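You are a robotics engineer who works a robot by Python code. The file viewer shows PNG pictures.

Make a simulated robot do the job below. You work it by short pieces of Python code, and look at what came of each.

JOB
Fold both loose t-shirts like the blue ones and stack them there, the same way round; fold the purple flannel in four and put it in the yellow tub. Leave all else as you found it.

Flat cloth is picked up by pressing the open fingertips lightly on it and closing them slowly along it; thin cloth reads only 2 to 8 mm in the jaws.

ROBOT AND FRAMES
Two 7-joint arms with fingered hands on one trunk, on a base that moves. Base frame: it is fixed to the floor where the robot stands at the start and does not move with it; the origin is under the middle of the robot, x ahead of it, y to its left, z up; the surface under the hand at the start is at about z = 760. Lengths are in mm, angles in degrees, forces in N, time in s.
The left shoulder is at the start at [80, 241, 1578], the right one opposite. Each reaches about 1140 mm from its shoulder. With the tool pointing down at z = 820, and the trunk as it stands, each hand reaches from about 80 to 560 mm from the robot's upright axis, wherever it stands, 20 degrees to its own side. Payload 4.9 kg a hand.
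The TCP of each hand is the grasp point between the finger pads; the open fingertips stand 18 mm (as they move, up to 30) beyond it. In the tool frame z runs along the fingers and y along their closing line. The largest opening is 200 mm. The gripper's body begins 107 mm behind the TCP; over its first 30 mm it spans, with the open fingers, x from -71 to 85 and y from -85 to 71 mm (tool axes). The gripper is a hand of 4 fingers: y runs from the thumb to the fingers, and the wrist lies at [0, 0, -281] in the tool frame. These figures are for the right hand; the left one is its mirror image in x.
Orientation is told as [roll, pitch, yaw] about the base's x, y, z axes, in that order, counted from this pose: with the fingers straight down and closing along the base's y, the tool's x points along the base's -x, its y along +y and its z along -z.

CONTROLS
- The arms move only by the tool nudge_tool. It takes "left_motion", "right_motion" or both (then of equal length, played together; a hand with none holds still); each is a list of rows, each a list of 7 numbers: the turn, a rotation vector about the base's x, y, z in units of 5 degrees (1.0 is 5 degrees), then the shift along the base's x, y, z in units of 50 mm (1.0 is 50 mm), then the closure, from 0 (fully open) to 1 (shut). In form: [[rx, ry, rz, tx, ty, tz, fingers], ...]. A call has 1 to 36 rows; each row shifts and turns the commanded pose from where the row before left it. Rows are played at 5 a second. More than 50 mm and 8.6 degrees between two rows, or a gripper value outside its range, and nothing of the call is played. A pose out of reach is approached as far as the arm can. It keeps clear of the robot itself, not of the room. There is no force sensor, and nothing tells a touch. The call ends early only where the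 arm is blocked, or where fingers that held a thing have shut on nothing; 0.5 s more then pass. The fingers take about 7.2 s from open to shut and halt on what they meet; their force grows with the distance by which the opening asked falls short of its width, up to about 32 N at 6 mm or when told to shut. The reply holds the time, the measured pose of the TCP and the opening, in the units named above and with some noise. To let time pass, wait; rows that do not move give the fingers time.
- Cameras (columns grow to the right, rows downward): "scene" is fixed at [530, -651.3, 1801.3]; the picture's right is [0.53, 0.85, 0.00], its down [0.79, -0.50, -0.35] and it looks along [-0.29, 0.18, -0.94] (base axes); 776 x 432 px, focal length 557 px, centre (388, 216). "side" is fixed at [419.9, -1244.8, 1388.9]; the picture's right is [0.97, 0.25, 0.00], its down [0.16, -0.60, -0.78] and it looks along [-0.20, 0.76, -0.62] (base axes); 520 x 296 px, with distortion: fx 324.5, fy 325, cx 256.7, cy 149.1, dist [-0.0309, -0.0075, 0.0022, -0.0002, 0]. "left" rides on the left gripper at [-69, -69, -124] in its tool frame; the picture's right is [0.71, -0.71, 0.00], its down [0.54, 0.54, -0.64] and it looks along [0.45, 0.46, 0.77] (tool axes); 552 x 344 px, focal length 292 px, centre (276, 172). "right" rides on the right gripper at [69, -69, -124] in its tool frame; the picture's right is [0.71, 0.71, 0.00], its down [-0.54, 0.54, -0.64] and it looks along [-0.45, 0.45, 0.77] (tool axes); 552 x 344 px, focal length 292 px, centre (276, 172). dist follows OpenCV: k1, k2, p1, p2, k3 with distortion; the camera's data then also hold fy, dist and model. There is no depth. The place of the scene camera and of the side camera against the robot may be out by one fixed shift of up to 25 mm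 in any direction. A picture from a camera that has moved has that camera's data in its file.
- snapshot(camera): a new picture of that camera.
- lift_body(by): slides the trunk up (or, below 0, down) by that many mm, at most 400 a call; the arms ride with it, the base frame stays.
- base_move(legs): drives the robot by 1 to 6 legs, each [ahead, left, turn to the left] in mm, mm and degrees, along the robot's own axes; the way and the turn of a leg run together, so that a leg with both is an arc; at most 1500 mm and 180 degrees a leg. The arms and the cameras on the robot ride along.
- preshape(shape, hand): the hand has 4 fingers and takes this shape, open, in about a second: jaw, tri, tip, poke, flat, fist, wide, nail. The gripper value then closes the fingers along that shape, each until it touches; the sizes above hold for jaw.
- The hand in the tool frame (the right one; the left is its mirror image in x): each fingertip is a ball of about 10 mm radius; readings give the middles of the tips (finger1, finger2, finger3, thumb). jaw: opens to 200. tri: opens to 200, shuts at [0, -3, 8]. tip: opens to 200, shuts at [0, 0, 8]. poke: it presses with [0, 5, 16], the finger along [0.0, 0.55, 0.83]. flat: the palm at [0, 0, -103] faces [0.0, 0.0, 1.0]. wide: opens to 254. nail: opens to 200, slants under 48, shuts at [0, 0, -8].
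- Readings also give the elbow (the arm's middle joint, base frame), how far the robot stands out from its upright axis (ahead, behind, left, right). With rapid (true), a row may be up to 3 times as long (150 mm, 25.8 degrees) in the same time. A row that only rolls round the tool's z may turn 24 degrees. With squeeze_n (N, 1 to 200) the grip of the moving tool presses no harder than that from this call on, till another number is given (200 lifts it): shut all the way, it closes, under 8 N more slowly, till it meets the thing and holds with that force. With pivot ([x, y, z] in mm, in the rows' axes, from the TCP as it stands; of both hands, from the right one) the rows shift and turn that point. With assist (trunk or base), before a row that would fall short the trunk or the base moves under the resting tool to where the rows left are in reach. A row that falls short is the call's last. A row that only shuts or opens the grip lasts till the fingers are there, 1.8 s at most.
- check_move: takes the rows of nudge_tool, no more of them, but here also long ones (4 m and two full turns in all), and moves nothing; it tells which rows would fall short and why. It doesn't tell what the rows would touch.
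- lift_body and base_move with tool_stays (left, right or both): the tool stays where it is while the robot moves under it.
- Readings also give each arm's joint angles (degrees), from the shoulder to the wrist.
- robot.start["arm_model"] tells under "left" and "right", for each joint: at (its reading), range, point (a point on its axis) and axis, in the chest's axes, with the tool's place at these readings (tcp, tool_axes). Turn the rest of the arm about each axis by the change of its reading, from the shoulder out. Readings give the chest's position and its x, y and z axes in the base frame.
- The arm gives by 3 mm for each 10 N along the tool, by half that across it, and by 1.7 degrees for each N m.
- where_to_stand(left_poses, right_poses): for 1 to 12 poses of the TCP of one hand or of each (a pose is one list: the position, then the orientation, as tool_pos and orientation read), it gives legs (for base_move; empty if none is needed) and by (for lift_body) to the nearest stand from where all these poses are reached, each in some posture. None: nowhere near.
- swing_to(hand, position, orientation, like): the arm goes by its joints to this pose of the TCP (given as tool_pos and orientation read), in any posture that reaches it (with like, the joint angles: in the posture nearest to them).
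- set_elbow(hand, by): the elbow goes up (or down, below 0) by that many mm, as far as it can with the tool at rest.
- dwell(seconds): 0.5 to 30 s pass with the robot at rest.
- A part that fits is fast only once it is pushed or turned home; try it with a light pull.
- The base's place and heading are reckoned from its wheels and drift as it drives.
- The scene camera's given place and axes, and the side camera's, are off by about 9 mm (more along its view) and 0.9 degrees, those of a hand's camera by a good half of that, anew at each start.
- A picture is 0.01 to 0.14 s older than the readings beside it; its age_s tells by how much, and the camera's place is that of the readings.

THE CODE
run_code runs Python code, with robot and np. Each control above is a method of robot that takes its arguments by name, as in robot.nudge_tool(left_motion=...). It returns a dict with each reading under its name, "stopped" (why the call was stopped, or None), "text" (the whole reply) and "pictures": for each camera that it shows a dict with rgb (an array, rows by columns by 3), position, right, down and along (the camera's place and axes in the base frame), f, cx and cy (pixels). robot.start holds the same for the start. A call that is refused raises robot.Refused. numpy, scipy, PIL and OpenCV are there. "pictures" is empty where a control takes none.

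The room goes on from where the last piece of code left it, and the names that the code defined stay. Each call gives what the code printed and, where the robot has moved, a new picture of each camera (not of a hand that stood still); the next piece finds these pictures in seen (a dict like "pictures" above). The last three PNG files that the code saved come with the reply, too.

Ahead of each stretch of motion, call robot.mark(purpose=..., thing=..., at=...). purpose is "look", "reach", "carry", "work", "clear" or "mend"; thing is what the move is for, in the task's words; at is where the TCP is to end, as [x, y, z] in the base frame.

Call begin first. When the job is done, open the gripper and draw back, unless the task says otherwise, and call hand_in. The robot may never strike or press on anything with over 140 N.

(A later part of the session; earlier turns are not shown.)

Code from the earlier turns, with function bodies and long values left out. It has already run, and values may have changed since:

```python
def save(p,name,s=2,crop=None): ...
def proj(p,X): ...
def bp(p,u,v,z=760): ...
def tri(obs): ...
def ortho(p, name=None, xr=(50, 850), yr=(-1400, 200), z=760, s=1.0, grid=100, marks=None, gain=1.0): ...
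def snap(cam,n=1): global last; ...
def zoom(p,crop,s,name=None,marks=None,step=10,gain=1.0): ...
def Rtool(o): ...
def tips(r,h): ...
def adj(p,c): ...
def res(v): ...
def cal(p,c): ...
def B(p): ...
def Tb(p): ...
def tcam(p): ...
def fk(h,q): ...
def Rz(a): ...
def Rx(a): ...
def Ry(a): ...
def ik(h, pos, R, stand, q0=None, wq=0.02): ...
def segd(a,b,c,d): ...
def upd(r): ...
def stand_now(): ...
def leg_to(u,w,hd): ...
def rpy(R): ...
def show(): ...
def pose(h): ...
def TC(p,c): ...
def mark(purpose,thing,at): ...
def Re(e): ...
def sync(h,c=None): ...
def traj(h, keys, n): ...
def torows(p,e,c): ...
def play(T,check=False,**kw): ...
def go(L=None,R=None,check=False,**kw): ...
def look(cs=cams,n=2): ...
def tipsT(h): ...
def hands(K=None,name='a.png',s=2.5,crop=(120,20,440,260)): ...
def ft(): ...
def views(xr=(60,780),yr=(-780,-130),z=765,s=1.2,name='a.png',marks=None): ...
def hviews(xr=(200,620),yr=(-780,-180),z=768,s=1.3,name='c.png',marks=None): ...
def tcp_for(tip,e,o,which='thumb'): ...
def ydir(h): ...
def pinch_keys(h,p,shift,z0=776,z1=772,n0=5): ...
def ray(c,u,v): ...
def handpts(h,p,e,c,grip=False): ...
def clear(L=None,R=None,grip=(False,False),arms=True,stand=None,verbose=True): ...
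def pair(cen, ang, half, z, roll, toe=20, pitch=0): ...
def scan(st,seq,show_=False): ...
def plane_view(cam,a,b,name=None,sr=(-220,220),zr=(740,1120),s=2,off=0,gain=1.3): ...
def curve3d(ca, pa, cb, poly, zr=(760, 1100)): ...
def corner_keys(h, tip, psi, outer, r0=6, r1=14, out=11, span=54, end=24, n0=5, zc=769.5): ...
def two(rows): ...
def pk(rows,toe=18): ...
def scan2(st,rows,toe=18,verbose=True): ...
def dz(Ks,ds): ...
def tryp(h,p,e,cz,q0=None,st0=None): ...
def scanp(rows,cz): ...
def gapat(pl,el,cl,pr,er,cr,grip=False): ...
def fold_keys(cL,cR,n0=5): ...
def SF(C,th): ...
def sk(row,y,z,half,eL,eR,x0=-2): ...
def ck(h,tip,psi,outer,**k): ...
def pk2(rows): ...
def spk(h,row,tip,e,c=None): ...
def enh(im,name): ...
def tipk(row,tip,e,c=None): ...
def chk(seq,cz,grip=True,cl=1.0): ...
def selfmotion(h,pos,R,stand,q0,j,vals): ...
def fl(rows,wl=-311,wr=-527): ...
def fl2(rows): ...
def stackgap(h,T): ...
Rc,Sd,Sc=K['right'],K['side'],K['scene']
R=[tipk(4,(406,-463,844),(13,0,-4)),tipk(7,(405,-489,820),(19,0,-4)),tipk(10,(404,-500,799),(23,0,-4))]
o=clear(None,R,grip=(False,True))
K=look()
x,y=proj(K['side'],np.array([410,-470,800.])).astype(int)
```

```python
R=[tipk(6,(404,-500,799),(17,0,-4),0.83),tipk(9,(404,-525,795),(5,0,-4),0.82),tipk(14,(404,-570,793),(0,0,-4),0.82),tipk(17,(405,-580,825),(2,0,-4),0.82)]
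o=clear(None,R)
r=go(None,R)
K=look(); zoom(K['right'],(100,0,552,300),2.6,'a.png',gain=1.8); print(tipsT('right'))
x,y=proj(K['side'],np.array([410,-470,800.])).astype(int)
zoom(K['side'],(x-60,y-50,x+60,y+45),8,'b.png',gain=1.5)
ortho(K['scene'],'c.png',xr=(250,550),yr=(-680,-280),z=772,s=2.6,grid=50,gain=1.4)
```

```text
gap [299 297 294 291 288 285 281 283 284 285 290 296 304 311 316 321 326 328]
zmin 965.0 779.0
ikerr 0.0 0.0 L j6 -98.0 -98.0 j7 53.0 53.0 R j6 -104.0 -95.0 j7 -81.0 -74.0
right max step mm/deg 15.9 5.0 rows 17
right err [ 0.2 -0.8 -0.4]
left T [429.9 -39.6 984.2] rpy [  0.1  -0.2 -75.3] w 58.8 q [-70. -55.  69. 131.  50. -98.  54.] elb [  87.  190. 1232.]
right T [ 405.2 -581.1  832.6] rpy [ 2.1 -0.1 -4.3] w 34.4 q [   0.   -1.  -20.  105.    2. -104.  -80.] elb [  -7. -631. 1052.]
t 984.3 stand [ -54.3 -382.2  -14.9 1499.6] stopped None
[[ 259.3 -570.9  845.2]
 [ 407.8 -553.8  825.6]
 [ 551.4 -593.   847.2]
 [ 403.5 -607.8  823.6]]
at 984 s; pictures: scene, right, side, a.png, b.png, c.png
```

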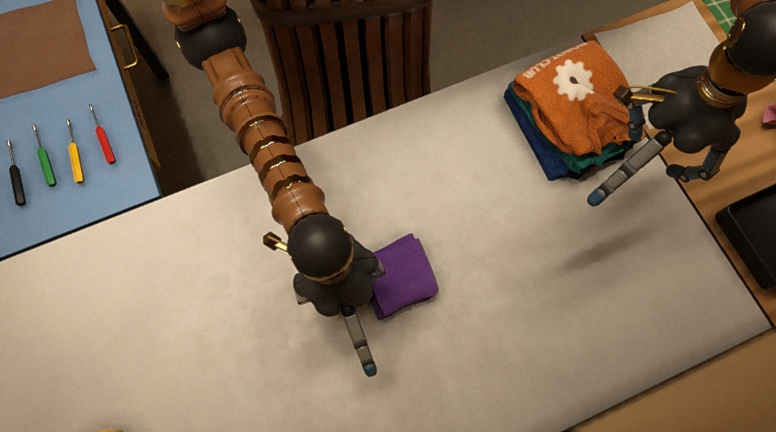

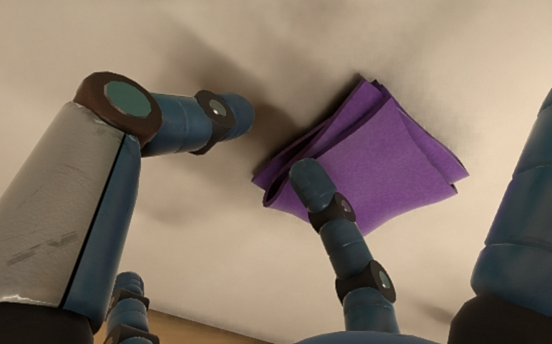

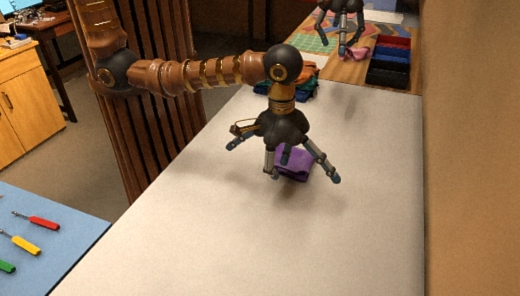

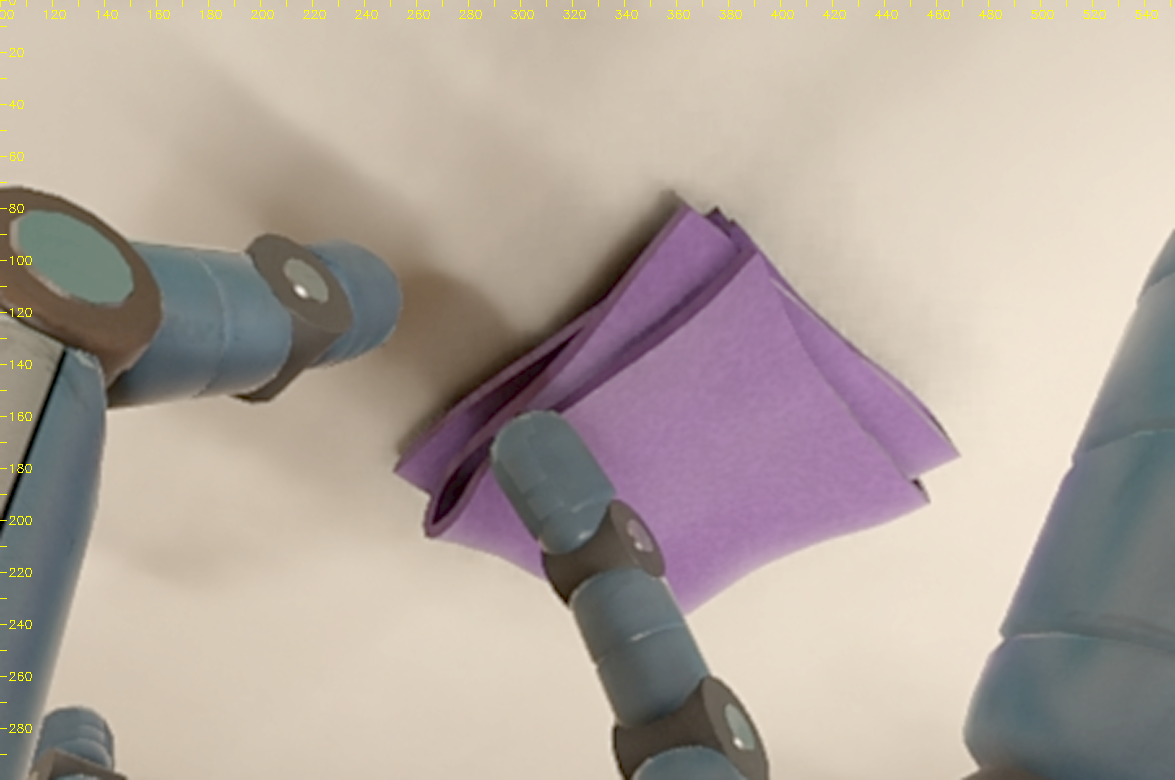

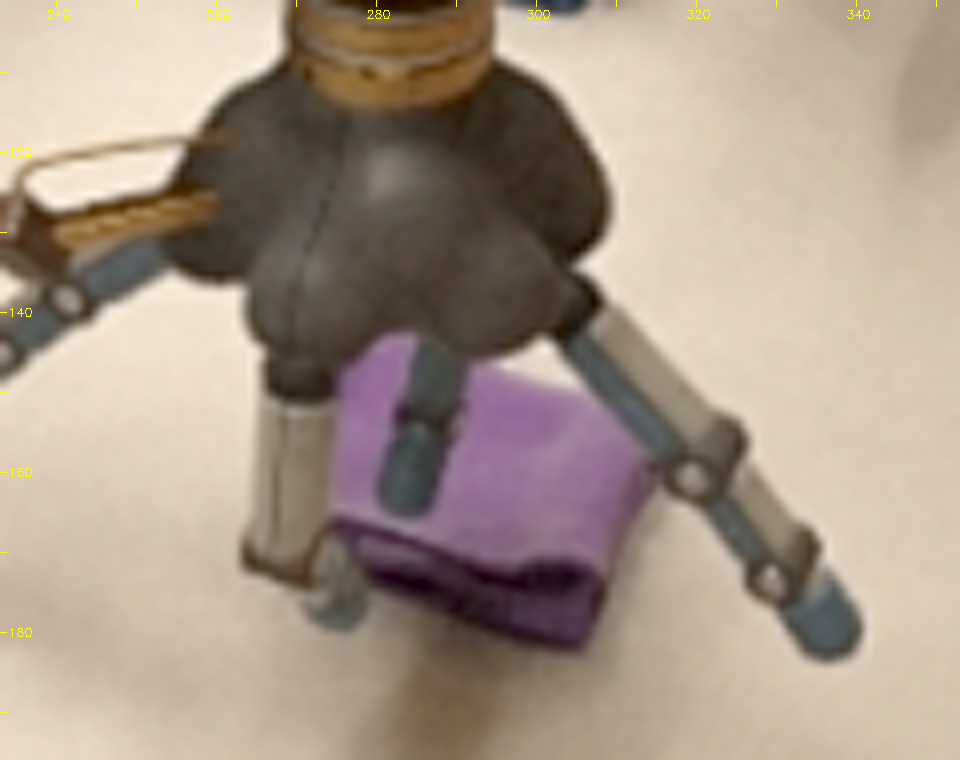

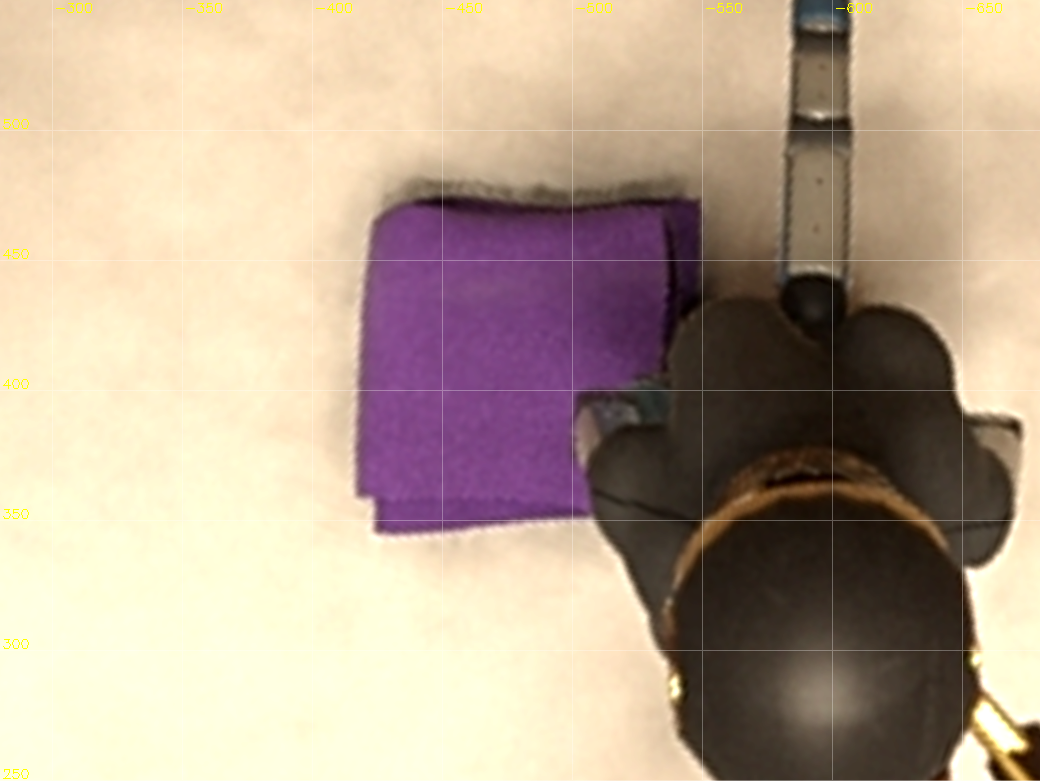

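```python
Rc=K['right']
low=np.array([bp(Rc,x,y,763) for x,y in[(357,74),(333,113),(300,136),(270,160),(251,180)]]); print(low)
print(np.array([bp(Rc,x,y,776) for x,y in[(390,96),(350,133),(320,155)]]))
we=np.interp(408,low[:,0],low[:,1])
k3=corner_keys('right',(408,we),-6,'thumb',r0=10,r1=20,out=9,span=68,end=27,n0=12)
print(k3)
for k in k3[:3]:
    o_=200*(1-k[3]) if k[3]<1 else 14
    print([ (k[1]+Re(k[2])@np.array([0,s*(10+o_/2),8])).round(1) for s in(-1,1)])
for p,e in[((650,-1090,945),(15,0,-79)),((640,-1092,865),(20,0,-79)),((565,-1107,836),(22,0,-79))]: print(tryp('right',p,e,1500))
```

```text
[[ 354.5 -547.2  763. ]
 [ 384.9 -537.3  763. ]
 [ 415.3 -541.9  763. ]
 [ 448.7 -544.4  763. ]
 [ 476.8 -542.7  763. ]]
[[ 348.3 -525.1  776. ]
 [ 384.4 -522.8  776. ]
 [ 412.4 -524.8  776. ]]
[(12, array([ 410.4, -517.8,  783.8]), (10, 0, -6), 0.76), (16, array([ 411. , -512.3,  780.2]), (13.0, 0, -6), 0.88), (20, array([ 411.6, -506.4,  778.8]), (20, 0, -6), 1.0), (24, None, None, 1.0)]
[array([ 407.1, -549.7,  770. ]), array([ 414.1, -483.1,  781.8])]
[array([ 408.9, -531.8,  767.5]), array([ 413.4, -489.2,  777.4])]
[array([ 410.2, -519.5,  765.4]), array([ 413.6, -487.8,  777.1])]
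r (650, -1090, 945) cz1500 err 0 q [ 21  47   3  46   9 -84 -49] elb [ 252 -848 1229]
r (640, -1092, 865) cz1500 err 0 q [ 23  45   4  39  14 -72 -55] elb [ 234 -849 1212]
r (565, -1107, 836) cz1500 err 0 q [ 26  35   7  53  15 -76 -60] elb [ 178 -831 1157]
at 984 s; pictures: none, as the robot has not moved
```

```python
e0,e1,e2=(10,0,-6),(12.5,0,-6),(17,0,-6)
p0=tcp_for((407,-551,770),e0,48,'thumb'); p1=tcp_for((409,-535,768),e1,30,'thumb'); p2=tcp_for((410,-521,768),e2,18,'thumb')
R=[(5,p0+[0,-4,32],e0,0.76),(8,p0,e0,0.76),(12,p1,e1,0.85),(15,p2,e2,0.93),(17,None,None,1.0),(21,None,None,1.0)]
o=clear(None,R)
mark('reach','purple flannel',p2)
r=go(None,R,squeeze_n=10)
K=look(); zoom(K['right'],(130,0,440,270),3.6,'a.png',gain=1.8); print(tipsT('right'))
x,y=proj(K['side'],np.array([410,-470,800.])).astype(int)
zoom(K['side'],(x-60,y-50,x+60,y+45),8,'b.png',gain=1.5)
```

```text
gap [328 324 315 302 291 285 288 292 293 292 292 292 293 294 296 297 297 297 297 297 297 297]
zmin 965.0 756.0
ikerr 0.0 0.0 L j6 -98.0 -98.0 j7 53.0 53.0 R j6 -104.0 -92.0 j7 -80.0 -74.0
right max step mm/deg 16.9 2.4 rows 21
right err [ 0.4 -1.   0.6]
left T [429.9 -39.7 984.2] rpy [  0.1  -0.2 -75.3] w 58.8 q [-70. -55.  69. 131.  50. -98.  54.] elb [  87.  189. 1232.]
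right T [ 412.  -506.3  781.8] rpy [17.1  0.1 -6.2] w 32.8 q [  0.  -2. -20.  97.  16. -92. -78.] elb [ -12. -629. 1052.]
t 989.0 stand [ -54.3 -382.2  -14.9 1499.6] stopped None
[[ 297.4 -491.   776.2]
 [ 413.9 -492.1  783.7]
 [ 526.9 -517.1  776. ]
 [ 409.5 -522.2  772.1]]
at 989 s; pictures: scene, right, side, a.png, b.png
```

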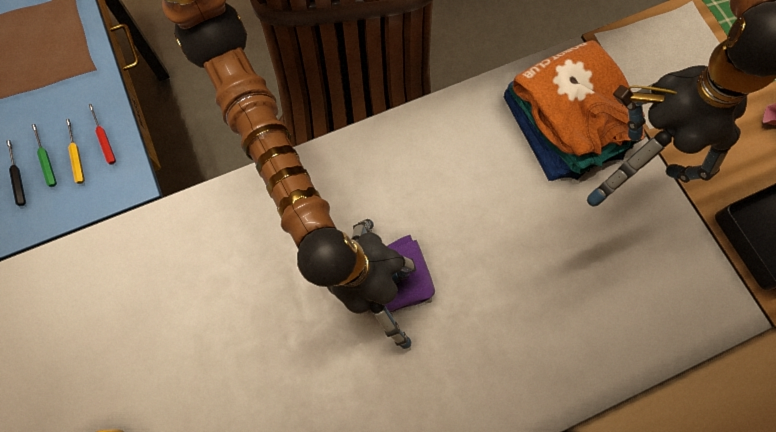

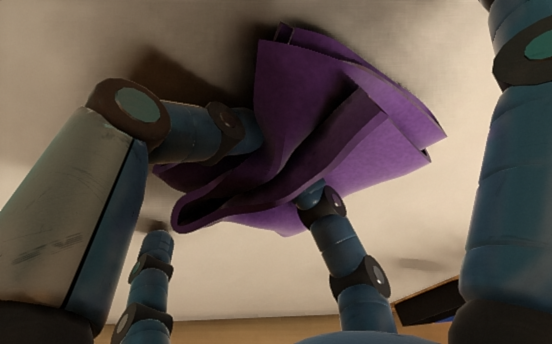

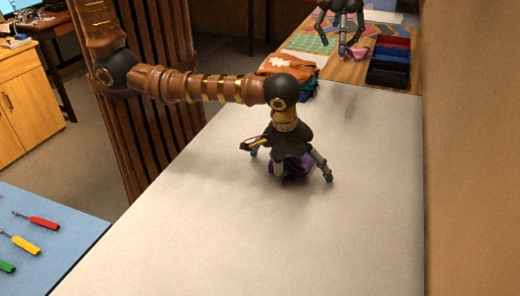

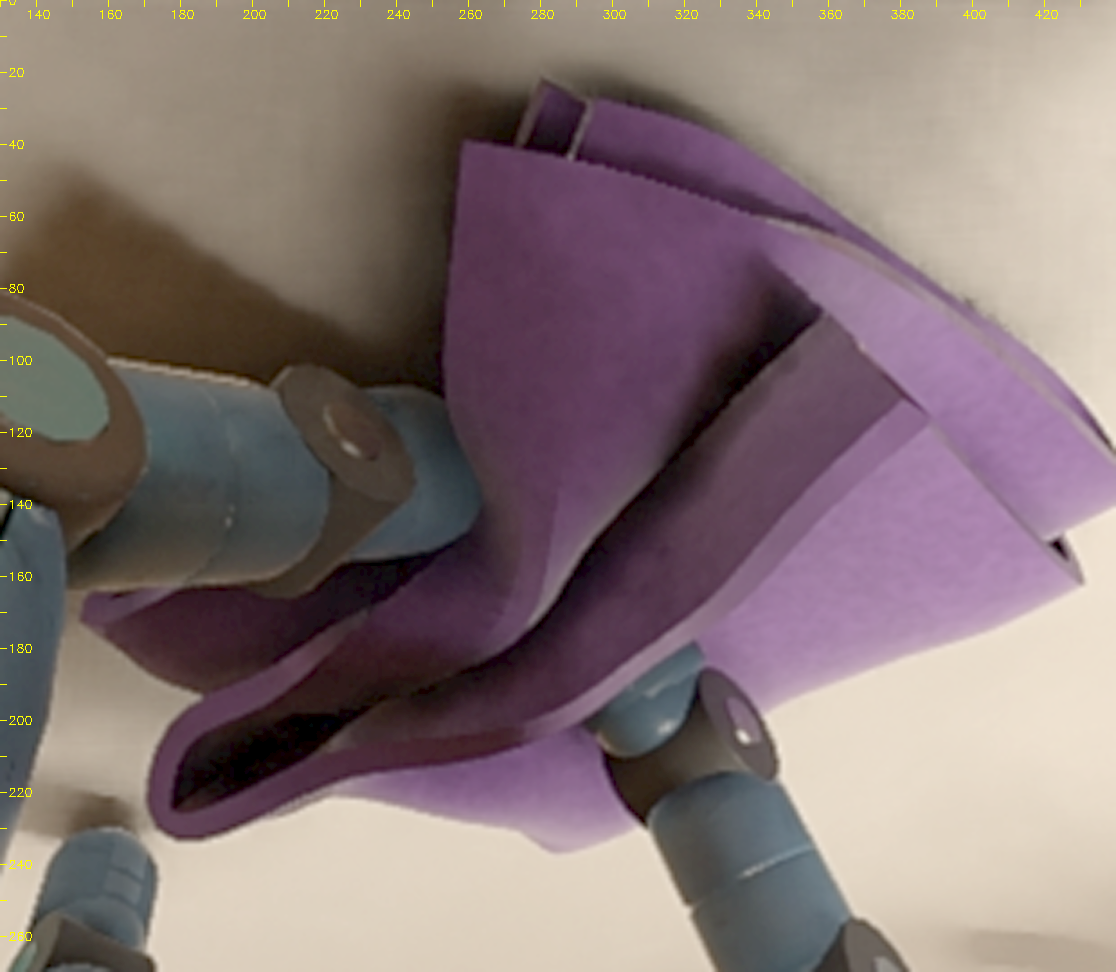

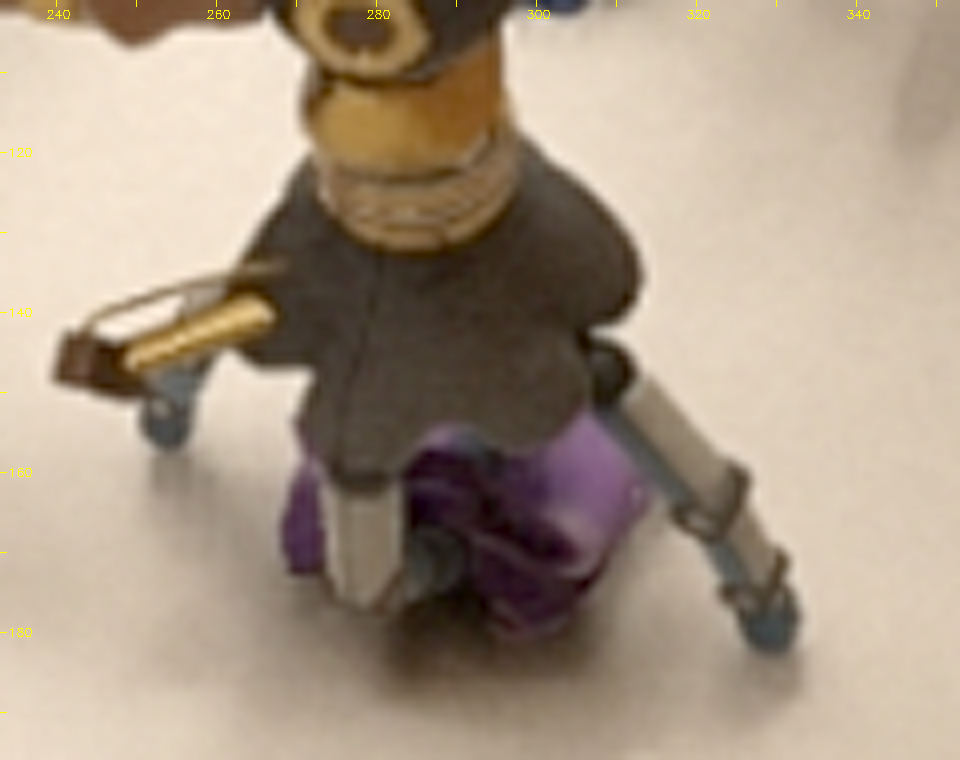

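```python
mark('carry','purple flannel',(565,-1107,838))
R=[(3,(412,-512,800),(17,0,-6),None),(8,(414,-545,865),(18,0,-10),None)]
r=go(None,R)
K=look(); zoom(K['right'],(130,0,440,270),3.6,'a.png',gain=2); print(tipsT('right'))
x,y=proj(K['side'],np.array([410,-520,830.])).astype(int)
zoom(K['side'],(x-60,y-50,x+60,y+45),8,'b.png',gain=1.8)
```

```text
right max step mm/deg 19.5 1.2 rows 8
right err [ 0.2 -0.2 -0.5]
left T [430.1 -39.6 984.2] rpy [  0.1  -0.2 -75.3] w 58.8 q [-70. -55.  69. 131.  50. -98.  54.] elb [  87.  190. 1232.]
right T [ 414.2 -545.2  864.5] rpy [ 18.1   0.4 -10.1] w 24.8 q [   2.   -1.  -17.  108.   18. -103.  -76.] elb [  -8. -634. 1052.]
t 991.2 stand [ -54.3 -382.2  -14.9 1499.6] stopped None
[[ 300.8 -522.1  859.5]
 [ 415.3 -531.6  865.8]
 [ 528.  -563.8  858.2]
 [ 412.3 -558.4  854.8]]
at 991 s; pictures: scene, right, side, a.png, b.png
```

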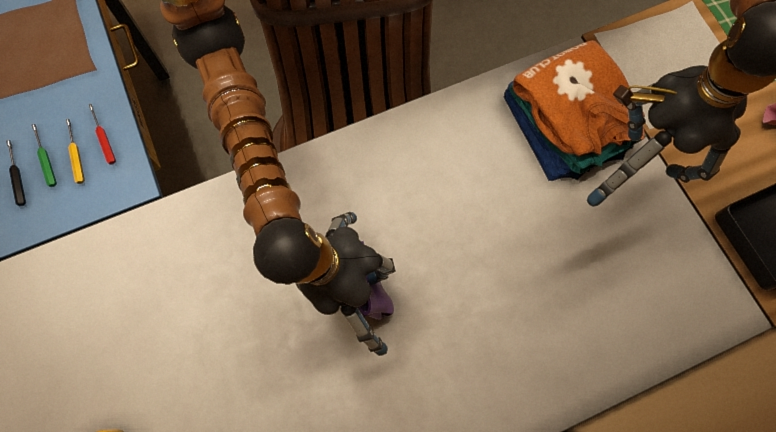

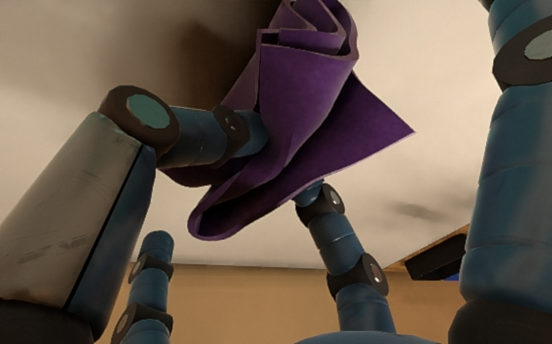

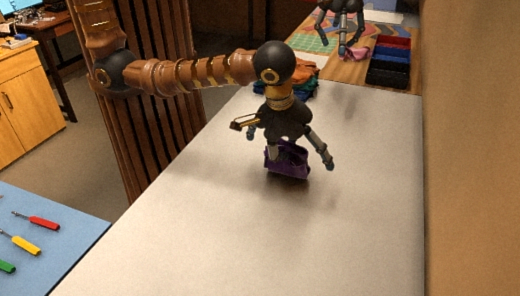

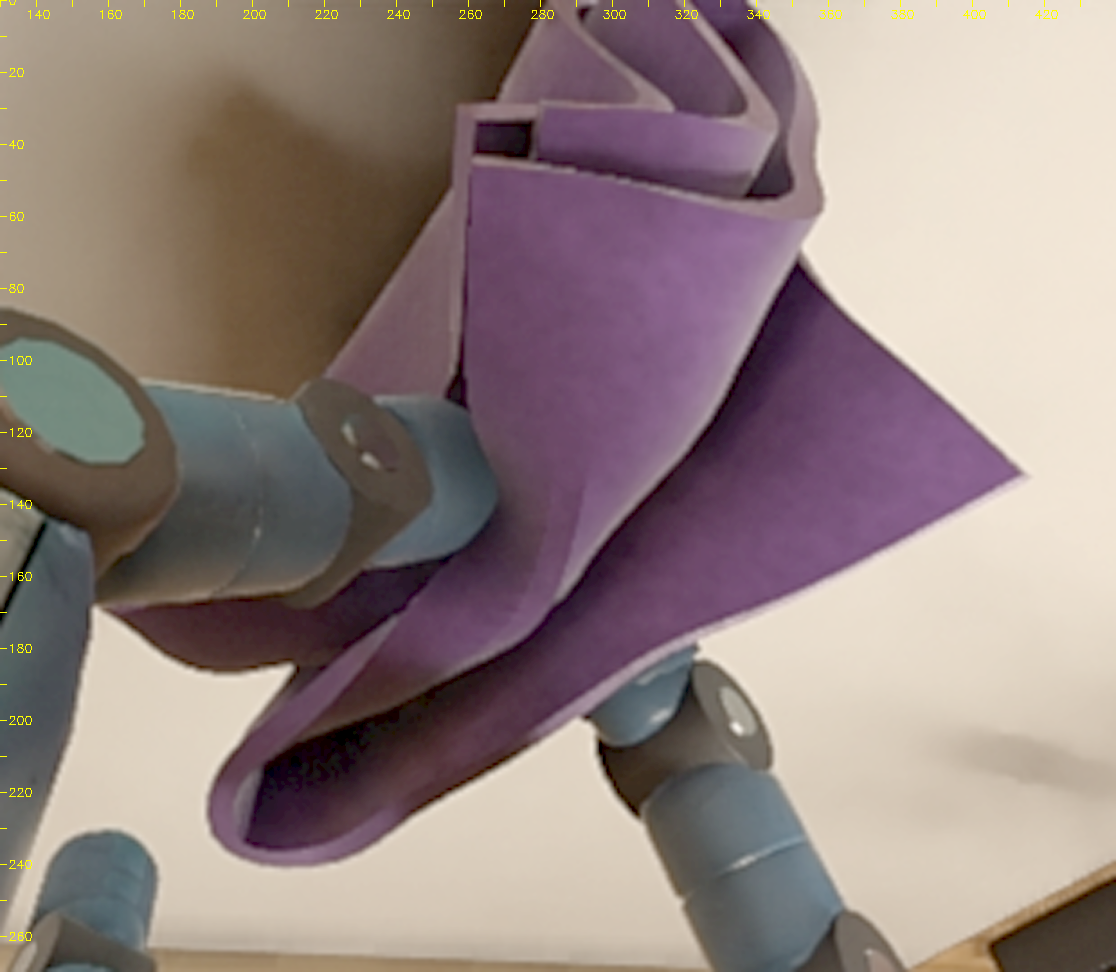

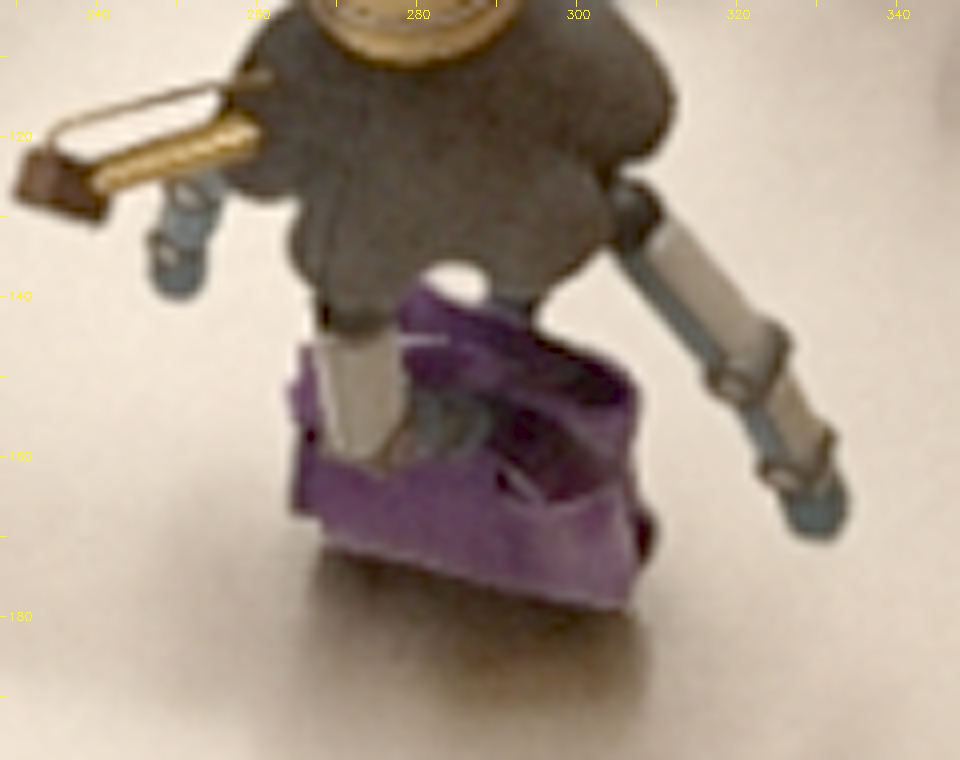

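```python
R=[(5,(425,-620,925),(15,0,-22),None),(12,(465,-800,948),(9,0,-50),None),(19,(520,-950,948),(6,0,-72),None)]
o=clear(None,R,grip=(False,True))
if o[:,4:6].max()<2:
    r=go(None,R)
    K=look(); zoom(K['right'],(0,0,552,344),2.4,'a.png',gain=1.5)
    ortho(K['right'],'b.png',xr=(400,850),yr=(-1300,-900),z=822,s=2,grid=50,gain=1.3)
```

```text
gap [315 318 328 343 361 380 400 424 434 435 437 438 439 440 442 444 445 447 448 449]
zmin 965.0 842.0
ikerr 0.0 0.0 L j6 -98.0 -98.0 j7 53.0 53.0 R j6 -114.0 -103.0 j7 -75.0 -47.0
right max step mm/deg 30.2 4.5 rows 19
right err [ 0.  -0.4  0.1]
left T [429.7 -39.8 984.4] rpy [  0.1  -0.2 -75.3] w 58.8 q [-69. -55.  68. 131.  50. -98.  54.] elb [  86.  190. 1232.]
right T [ 520.  -950.4  948.1] rpy [  6.1   0.  -72.2] w 24.4 q [  19.   25.   -3.   87.    6. -108.  -47.] elb [ 147. -760. 1112.]
t 995.7 stand [ -54.3 -382.2  -14.9 1499.7] stopped None
at 996 s; pictures: scene, right, side, a.png, b.png
```

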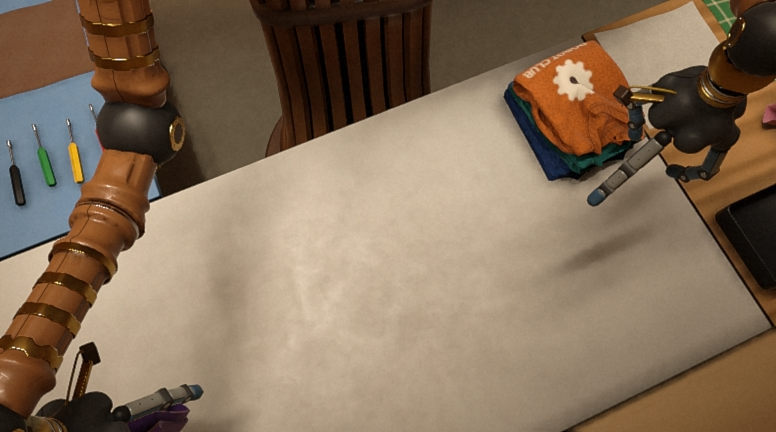

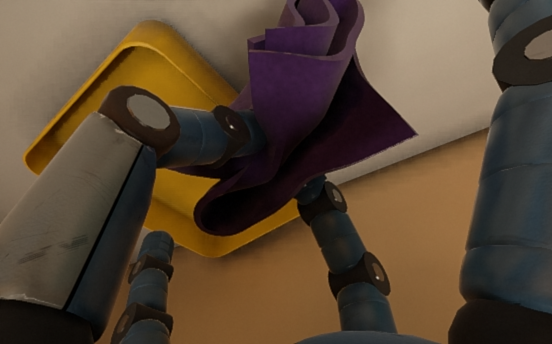

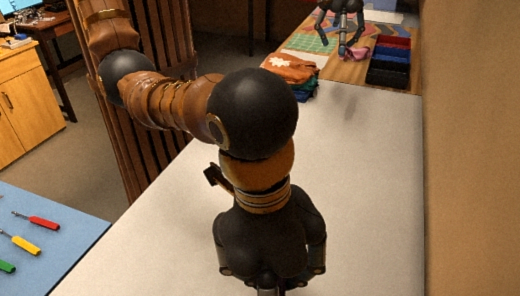

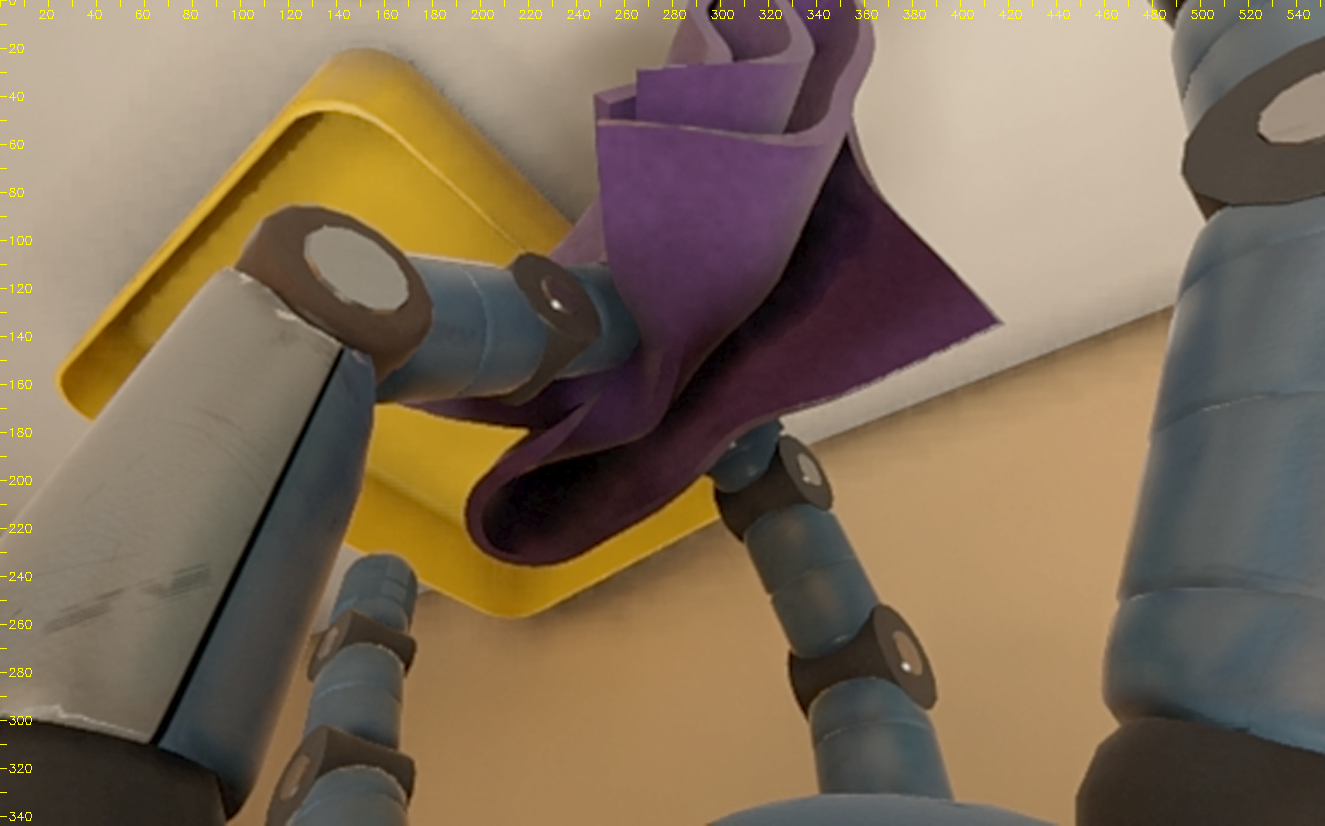

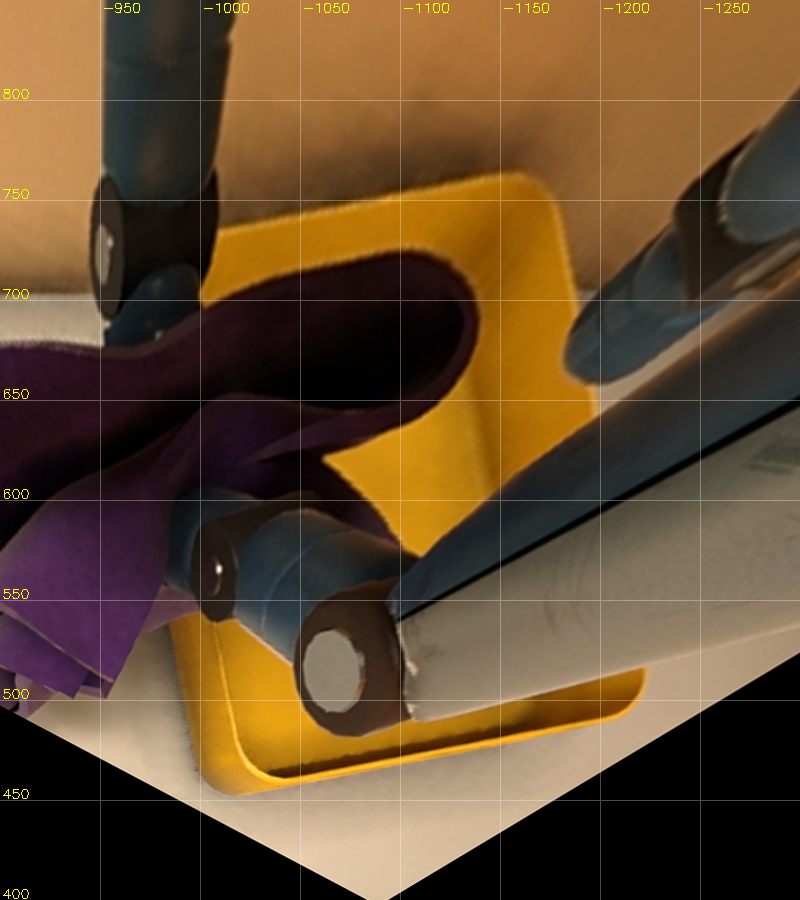

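```python
TC0=np.array([611.,-1098.]); ta=np.radians(10.8); TX=np.array([np.cos(ta),np.sin(ta)]); TY=np.array([-np.sin(ta),np.cos(ta)])
def tubpts():
    P=[]
    for z,a,b in[(821,137,103),(806,135,101),(791,133,99),(776,131,97)]:
        for t in np.linspace(-1,1,70):
            for s in(-1,1): P+= [[*(TC0+TX*a*t+TY*b*s),z],[*(TC0+TX*a*s+TY*b*t),z]]
    return np.array(P)
TP=tubpts()
def hp2(p,e,c,grip):
    o=9 if grip else 200*(1-c); P=[]
    def seg(a,b,r,n=8):
        for t in np.linspace(0,1,n): P.append(np.r_[np.array(a)*(1-t)+np.array(b)*t,r])
    for s in(-1,1):
        seg((0,s*(10+o/2),8),(0,s*(56+o*0.36),-35),11); seg((0,s*(56+o*0.36),-35),(0,s*52,-130),14)
        pts=[(116,6),(109,-22),(87,-64),(56,-115)] if grip else [(146,-13),(128,-35),(95,-72),(56,-115)]
        for a,b in zip(pts[:-1],pts[1:]): seg((s*a[0],0,a[1]),(s*b[0],0,b[1]),11)
    P.append([0,0,-140,70]); seg((69,-69,-124),(85,-85,-145),24,2)
    P=np.array(P,float); P[:,:3]=P[:,:3]@Re(e).T+p; return P
def tubgap(R,grip):
    T=traj('right',R,R[-1][0]); g=[];zm=[]
    for p,e,c in zip(*T):
        P=hp2(p,e,c,grip); g.append((np.linalg.norm(P[:,None,:3]-TP[None],axis=2)-P[:,None,3]).min()); zm.append((P[:,2]-P[:,3]).min())
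    print('tubgap',np.round(g).astype(int),'zmin',np.round(min(zm))); return np.array(g)
def tq(a,b,z): return (*(TC0+TX*a+TY*b),z)
R=[(7,tq(40,35,938),(14,-8,-79),None),(12,tq(55,20,866),(22,-13,-79),None),(17,tq(12,19,830),(25,-15,-79),None),(22,tq(-32,19,816),(25,-15,-79),None)]
o=clear(None,R,grip=(False,True)); tubgap(R,True); tubgap(R,False)
r=go(None,R,check=True)
```

```text
gap [449 450 451 452 454 456 457 457 457 457 456 456 456 456 456 455 455 455 454 454 454 454 454]
zmin 965.0 768.0
ikerr 0.0 0.0 L j6 -98.0 -98.0 j7 53.0 53.0 R j6 -108.0 -62.0 j7 -58.0 -44.0
tubgap [120 117 110 105 103 107 104  95  84  67  47  31  21  16  15  15  15  15  13  13  12  11  11] zmin 770.0
tubgap [121 118 111 105 104 108 113 116 112  96  78  64  55  48  43  39  36  34  32  30  28  27  23] zmin 779.0
right max step mm/deg 33.0 2.5 rows 22
every row is in reach
right fingertips at the last pose, as now bent (base frame): [[423.0, -1047.0, 780.0], [439.0, -1154.0, 817.0], [435.0, -1270.0, 839.0], [414.0, -1162.0, 804.0]]
at 996 s; pictures: scene, side
```

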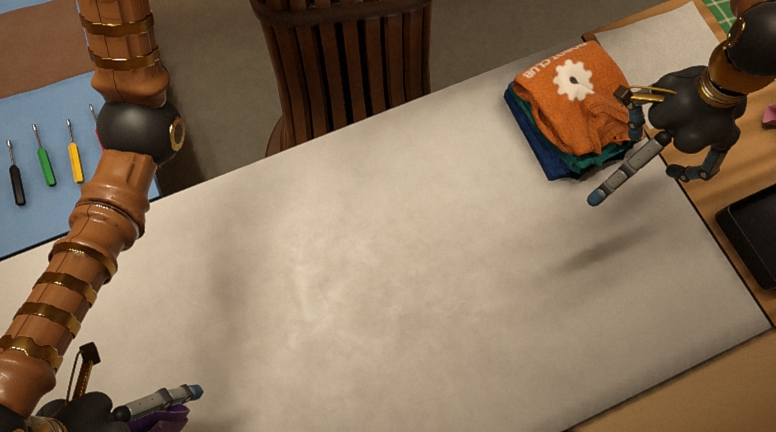

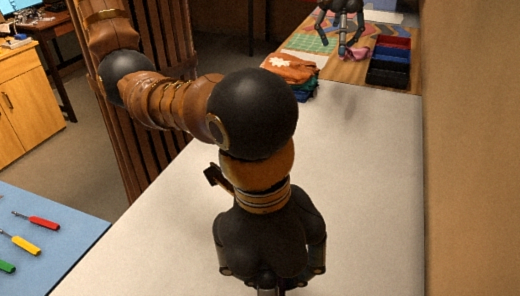

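```python
mark('carry','purple flannel',R[-1][1])
r=go(None,R)
K=look(); zoom(K['right'],(0,0,552,344),2.4,'a.png',gain=1.6); print(tipsT('right'))
```

```text
right max step mm/deg 33.0 2.5 rows 22
right err [ 0.4 -0.  -1.6]
left T [429.8 -40.1 984.4] rpy [  0.1  -0.1 -75.3] w 58.8 q [-69. -55.  68. 131.  50. -98.  54.] elb [  86.  190. 1232.]
right T [  576.4 -1085.4   814.4] rpy [ 24.9 -14.8 -79.3] w 23.6 q [ 25.  25.   0.  64.  12. -62. -58.] elb [ 132. -781. 1112.]
t 1001.8 stand [ -54.3 -382.2  -14.9 1499.7] stopped None
[[  559.4  -976.2   779.7]
 [  588.8 -1079.6   815.3]
 [  599.7 -1195.9   838.8]
 [  566.  -1090.    804.6]]
at 1002 s; pictures: scene, right, side, a.png
```

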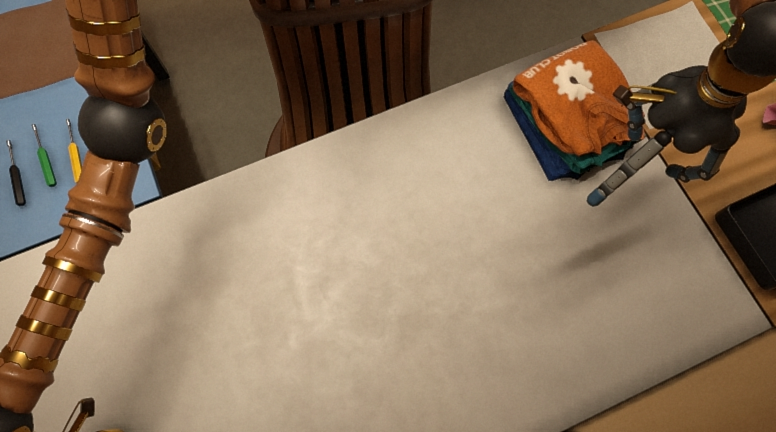

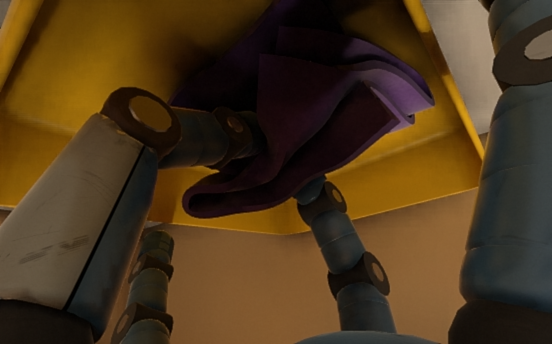

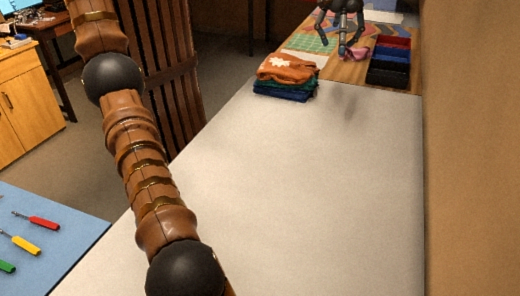

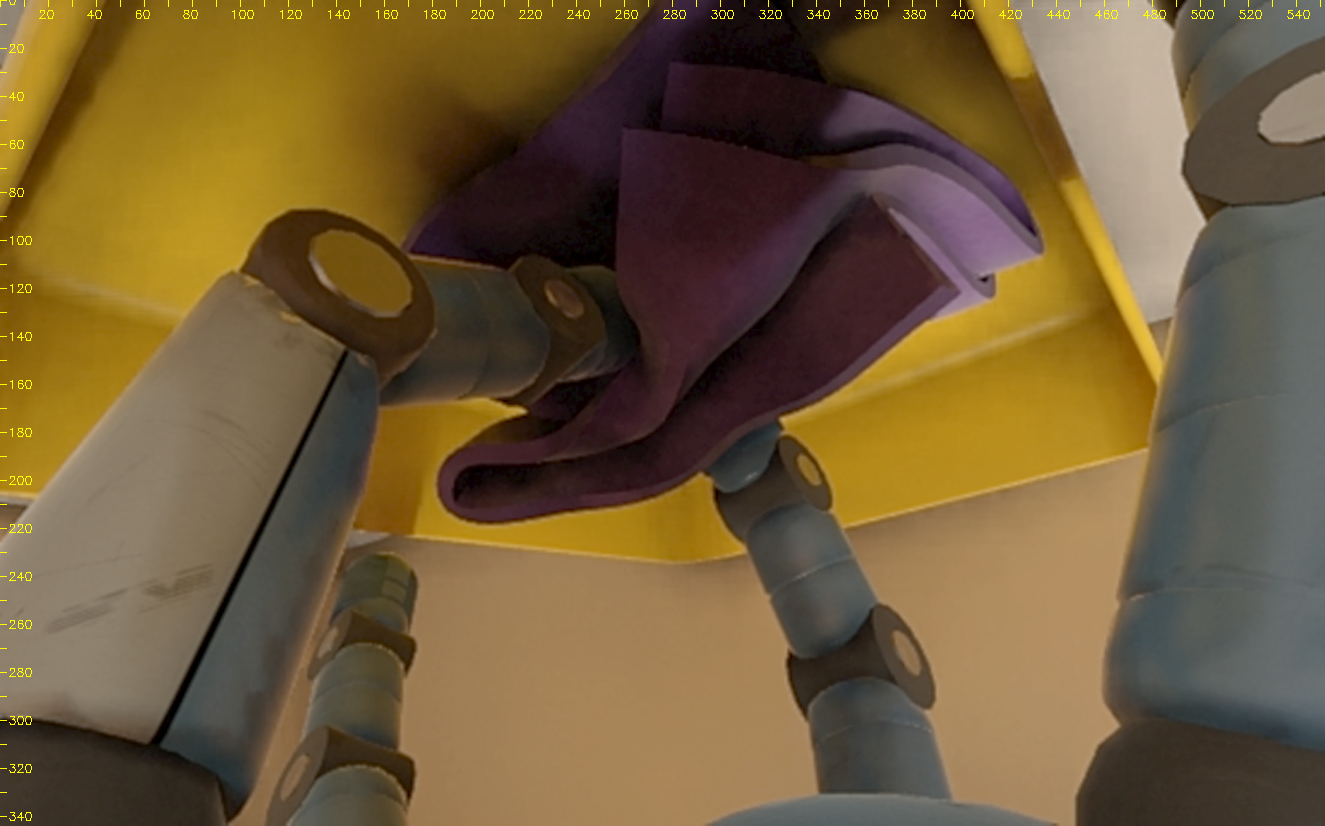

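```python
Rc=K['right']
def tc(P): d=P[:2]-TC0; return np.array([d@TX,d@TY,P[2]]).round()
for x,y in[(168,104),(215,62),(280,0),(434,103),(414,122),(340,30)]: print((x,y),tc(bp(Rc,x,y,766)),tc(bp(Rc,x,y,778)))
for x,y in[(420,10),(450,80),(480,160),(470,188),(350,220),(285,235),(150,221),(0,205),(0,85),(40,0)]: print('rim',(x,y),tc(bp(Rc,x,y,821)))
zoom(Rc,(150,0,450,230),4,'a.png',gain=2.6)
```

```text
(168, 104) [-61. -33. 766.] [-70. -18. 778.]
(215, 62) [-63.  14. 766.] [-71.  24. 778.]
(280, 0) [-66.  60. 766.] [-74.  65. 778.]
(434, 103) [ 76.  89. 766.] [ 52.  91. 778.]
(414, 122) [ 92.  70. 766.] [ 68.  74. 778.]
(340, 30) [-33.  71. 766.] [-45.  75. 778.]
rim (420, 10) [-77. 105. 821.]
rim (450, 80) [-41. 105. 821.]
rim (480, 160) [ 59. 102. 821.]
rim (470, 188) [126.  88. 821.]
rim (350, 220) [135. -20. 821.]
rim (285, 235) [ 129. -100.  821.]
rim (150, 221) [ -33. -101.  821.]
rim (0, 205) [-117. -100.  821.]
rim (0, 85) [-136.   14.  821.]
rim (40, 0) [-136.   49.  821.]
at 1002 s; pictures: a.png
```

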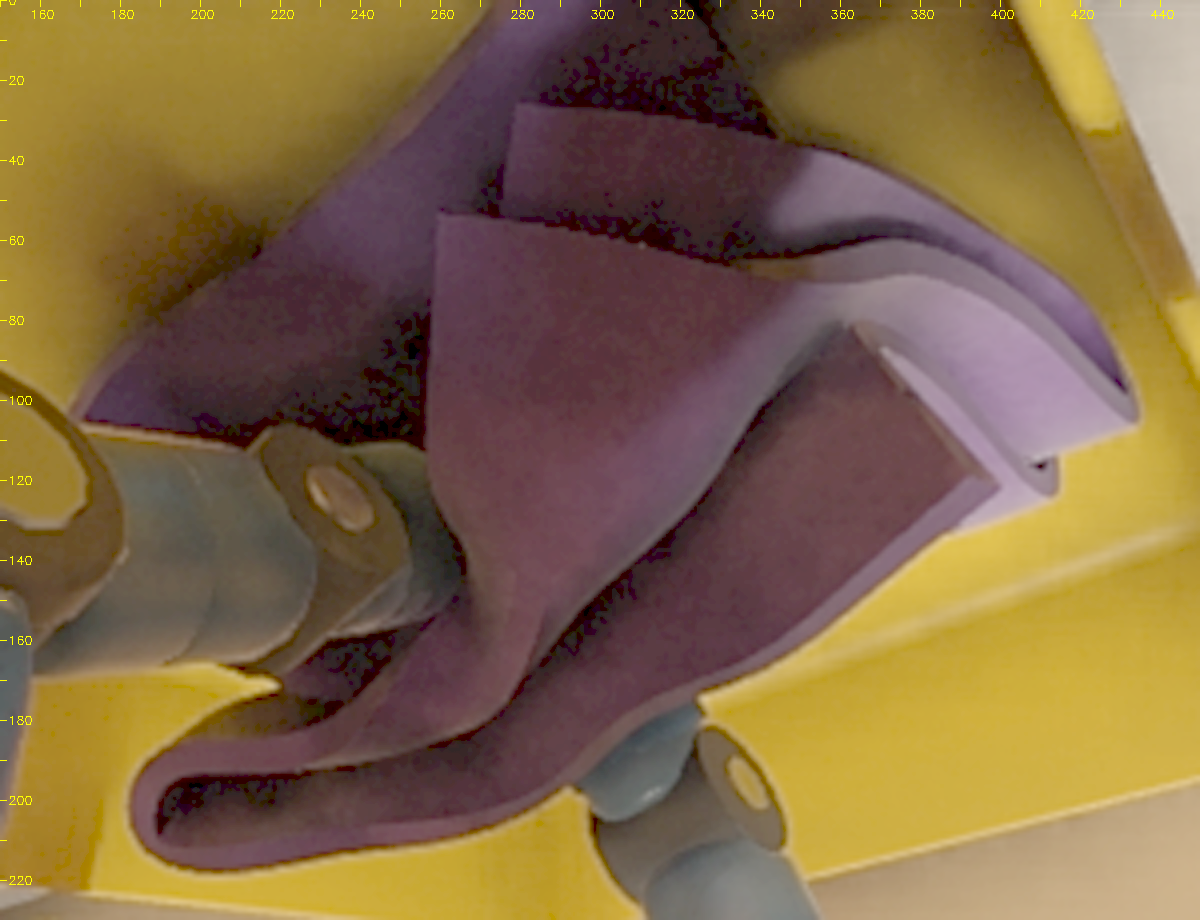

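```python
R=[(6,tq(-32,19,815),(21,-14,-79),0.85),(10,tq(-50,15,806),(10,-9,-79),0.85),(15,tq(-80,12,803),(-2,-5,-79),0.85),(19,tq(-92,12,845),(0,-4,-79),0.85)]
o=clear(None,R); g=tubgap(R,False); tubgap(R,True)
T=traj('right',R,19)
for i in(6,10,13,15,17): print(i,[tc(T[0][i]+Re(T[1][i])@np.array([0,s*25,8])) for s in(1,-1)])
r=go(None,R,check=True)
```

```text
gap [454 454 454 454 454 454 455 455 456 457 458 459 460 461 462 462 462 462 462 462]
zmin 965.0 777.0
ikerr 0.0 0.0 L j6 -98.0 -98.0 j7 53.0 53.0 R j6 -87.0 -63.0 j7 -57.0 -47.0
tubgap [23 22 21 20 19 18 16 15 11  7  3  1  0  1 -1 -4 -3  4 11 15] zmin 779.0
tubgap [11 10 10 10  9  8  7  5 -1 -7 -7 -7 -7 -7 -7 -8 -9 -5  9 15] zmin 770.0
6 [array([ -6.,  19., 816.]), array([-52.,  15., 799.])]
10 [array([-24.,  15., 803.]), array([-73.,  13., 794.])]
13 [array([-44.,  12., 796.]), array([-94.,  12., 795.])]
15 [array([-55.,  11., 794.]), array([-105.,   11.,  796.])]
17 [array([-63.,  11., 816.]), array([-113.,   11.,  816.])]
right max step mm/deg 14.9 3.6 rows 19
every row is in reach
right fingertips at the last pose, as now bent (base frame): [[360.0, -1053.0, 830.0], [379.0, -1165.0, 840.0], [373.0, -1283.0, 846.0], [352.0, -1169.0, 839.0]]
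at 1002 s; pictures: scene, side
```

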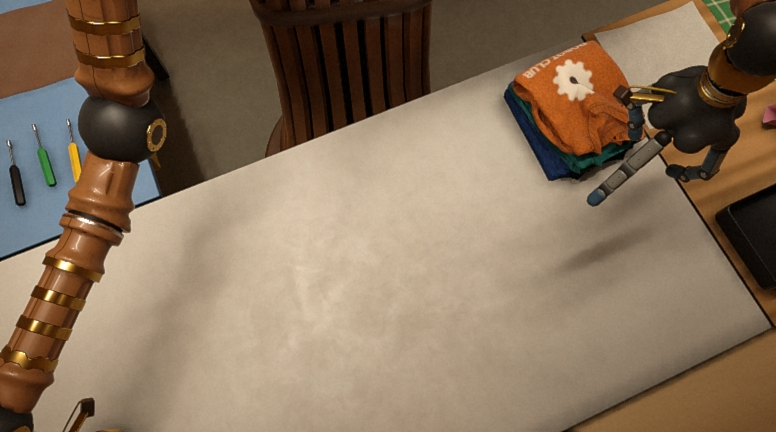

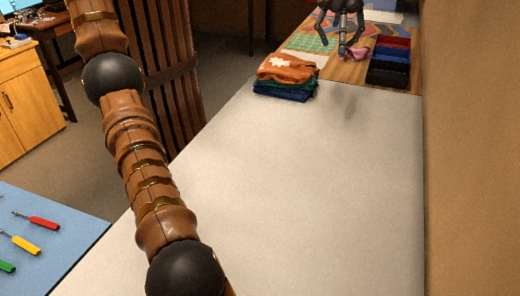

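```python
R=[(6,tq(-34,19,815),(20,-14,-79),0.84),(9,tq(-48,18,815),(12,-12,-79),0.84)]
g=tubgap(R,False); tubgap(R,True)
mark('clear','purple flannel',R[-1][1])
r=go(None,R)
K=look(); zoom(K['right'],(0,0,552,344),2.4,'a.png',gain=1.8); print([tc(p) for p in tipsT('right')])
```

```text
tubgap [23 22 20 19 18 16 14 11  8  7] zmin 779.0
tubgap [11 10 10  9  9  8  8  6  4  3] zmin 770.0
right max step mm/deg 6.6 3.7 rows 9
right err [ 0.6 -0.2 -0.7]
left T [429.8 -40.2 984.4] rpy [  0.1  -0.1 -75.3] w 58.8 q [-69. -55.  68. 131.  50. -98.  54.] elb [  86.  190. 1232.]
right T [  561.1 -1089.6   814.3] rpy [ 12.3 -11.8 -79.2] w 32.4 q [ 24.  30.  -1.  59.   2. -72. -50.] elb [ 163. -798. 1134.]
t 1004.1 stand [ -54.3 -382.2  -14.9 1499.7] stopped None
[array([-50., 161., 797.]), array([-21.,  17., 812.]), array([ -51., -123.,  856.]), array([-71.,  15., 802.])]
at 1004 s; pictures: scene, right, side, a.png
```

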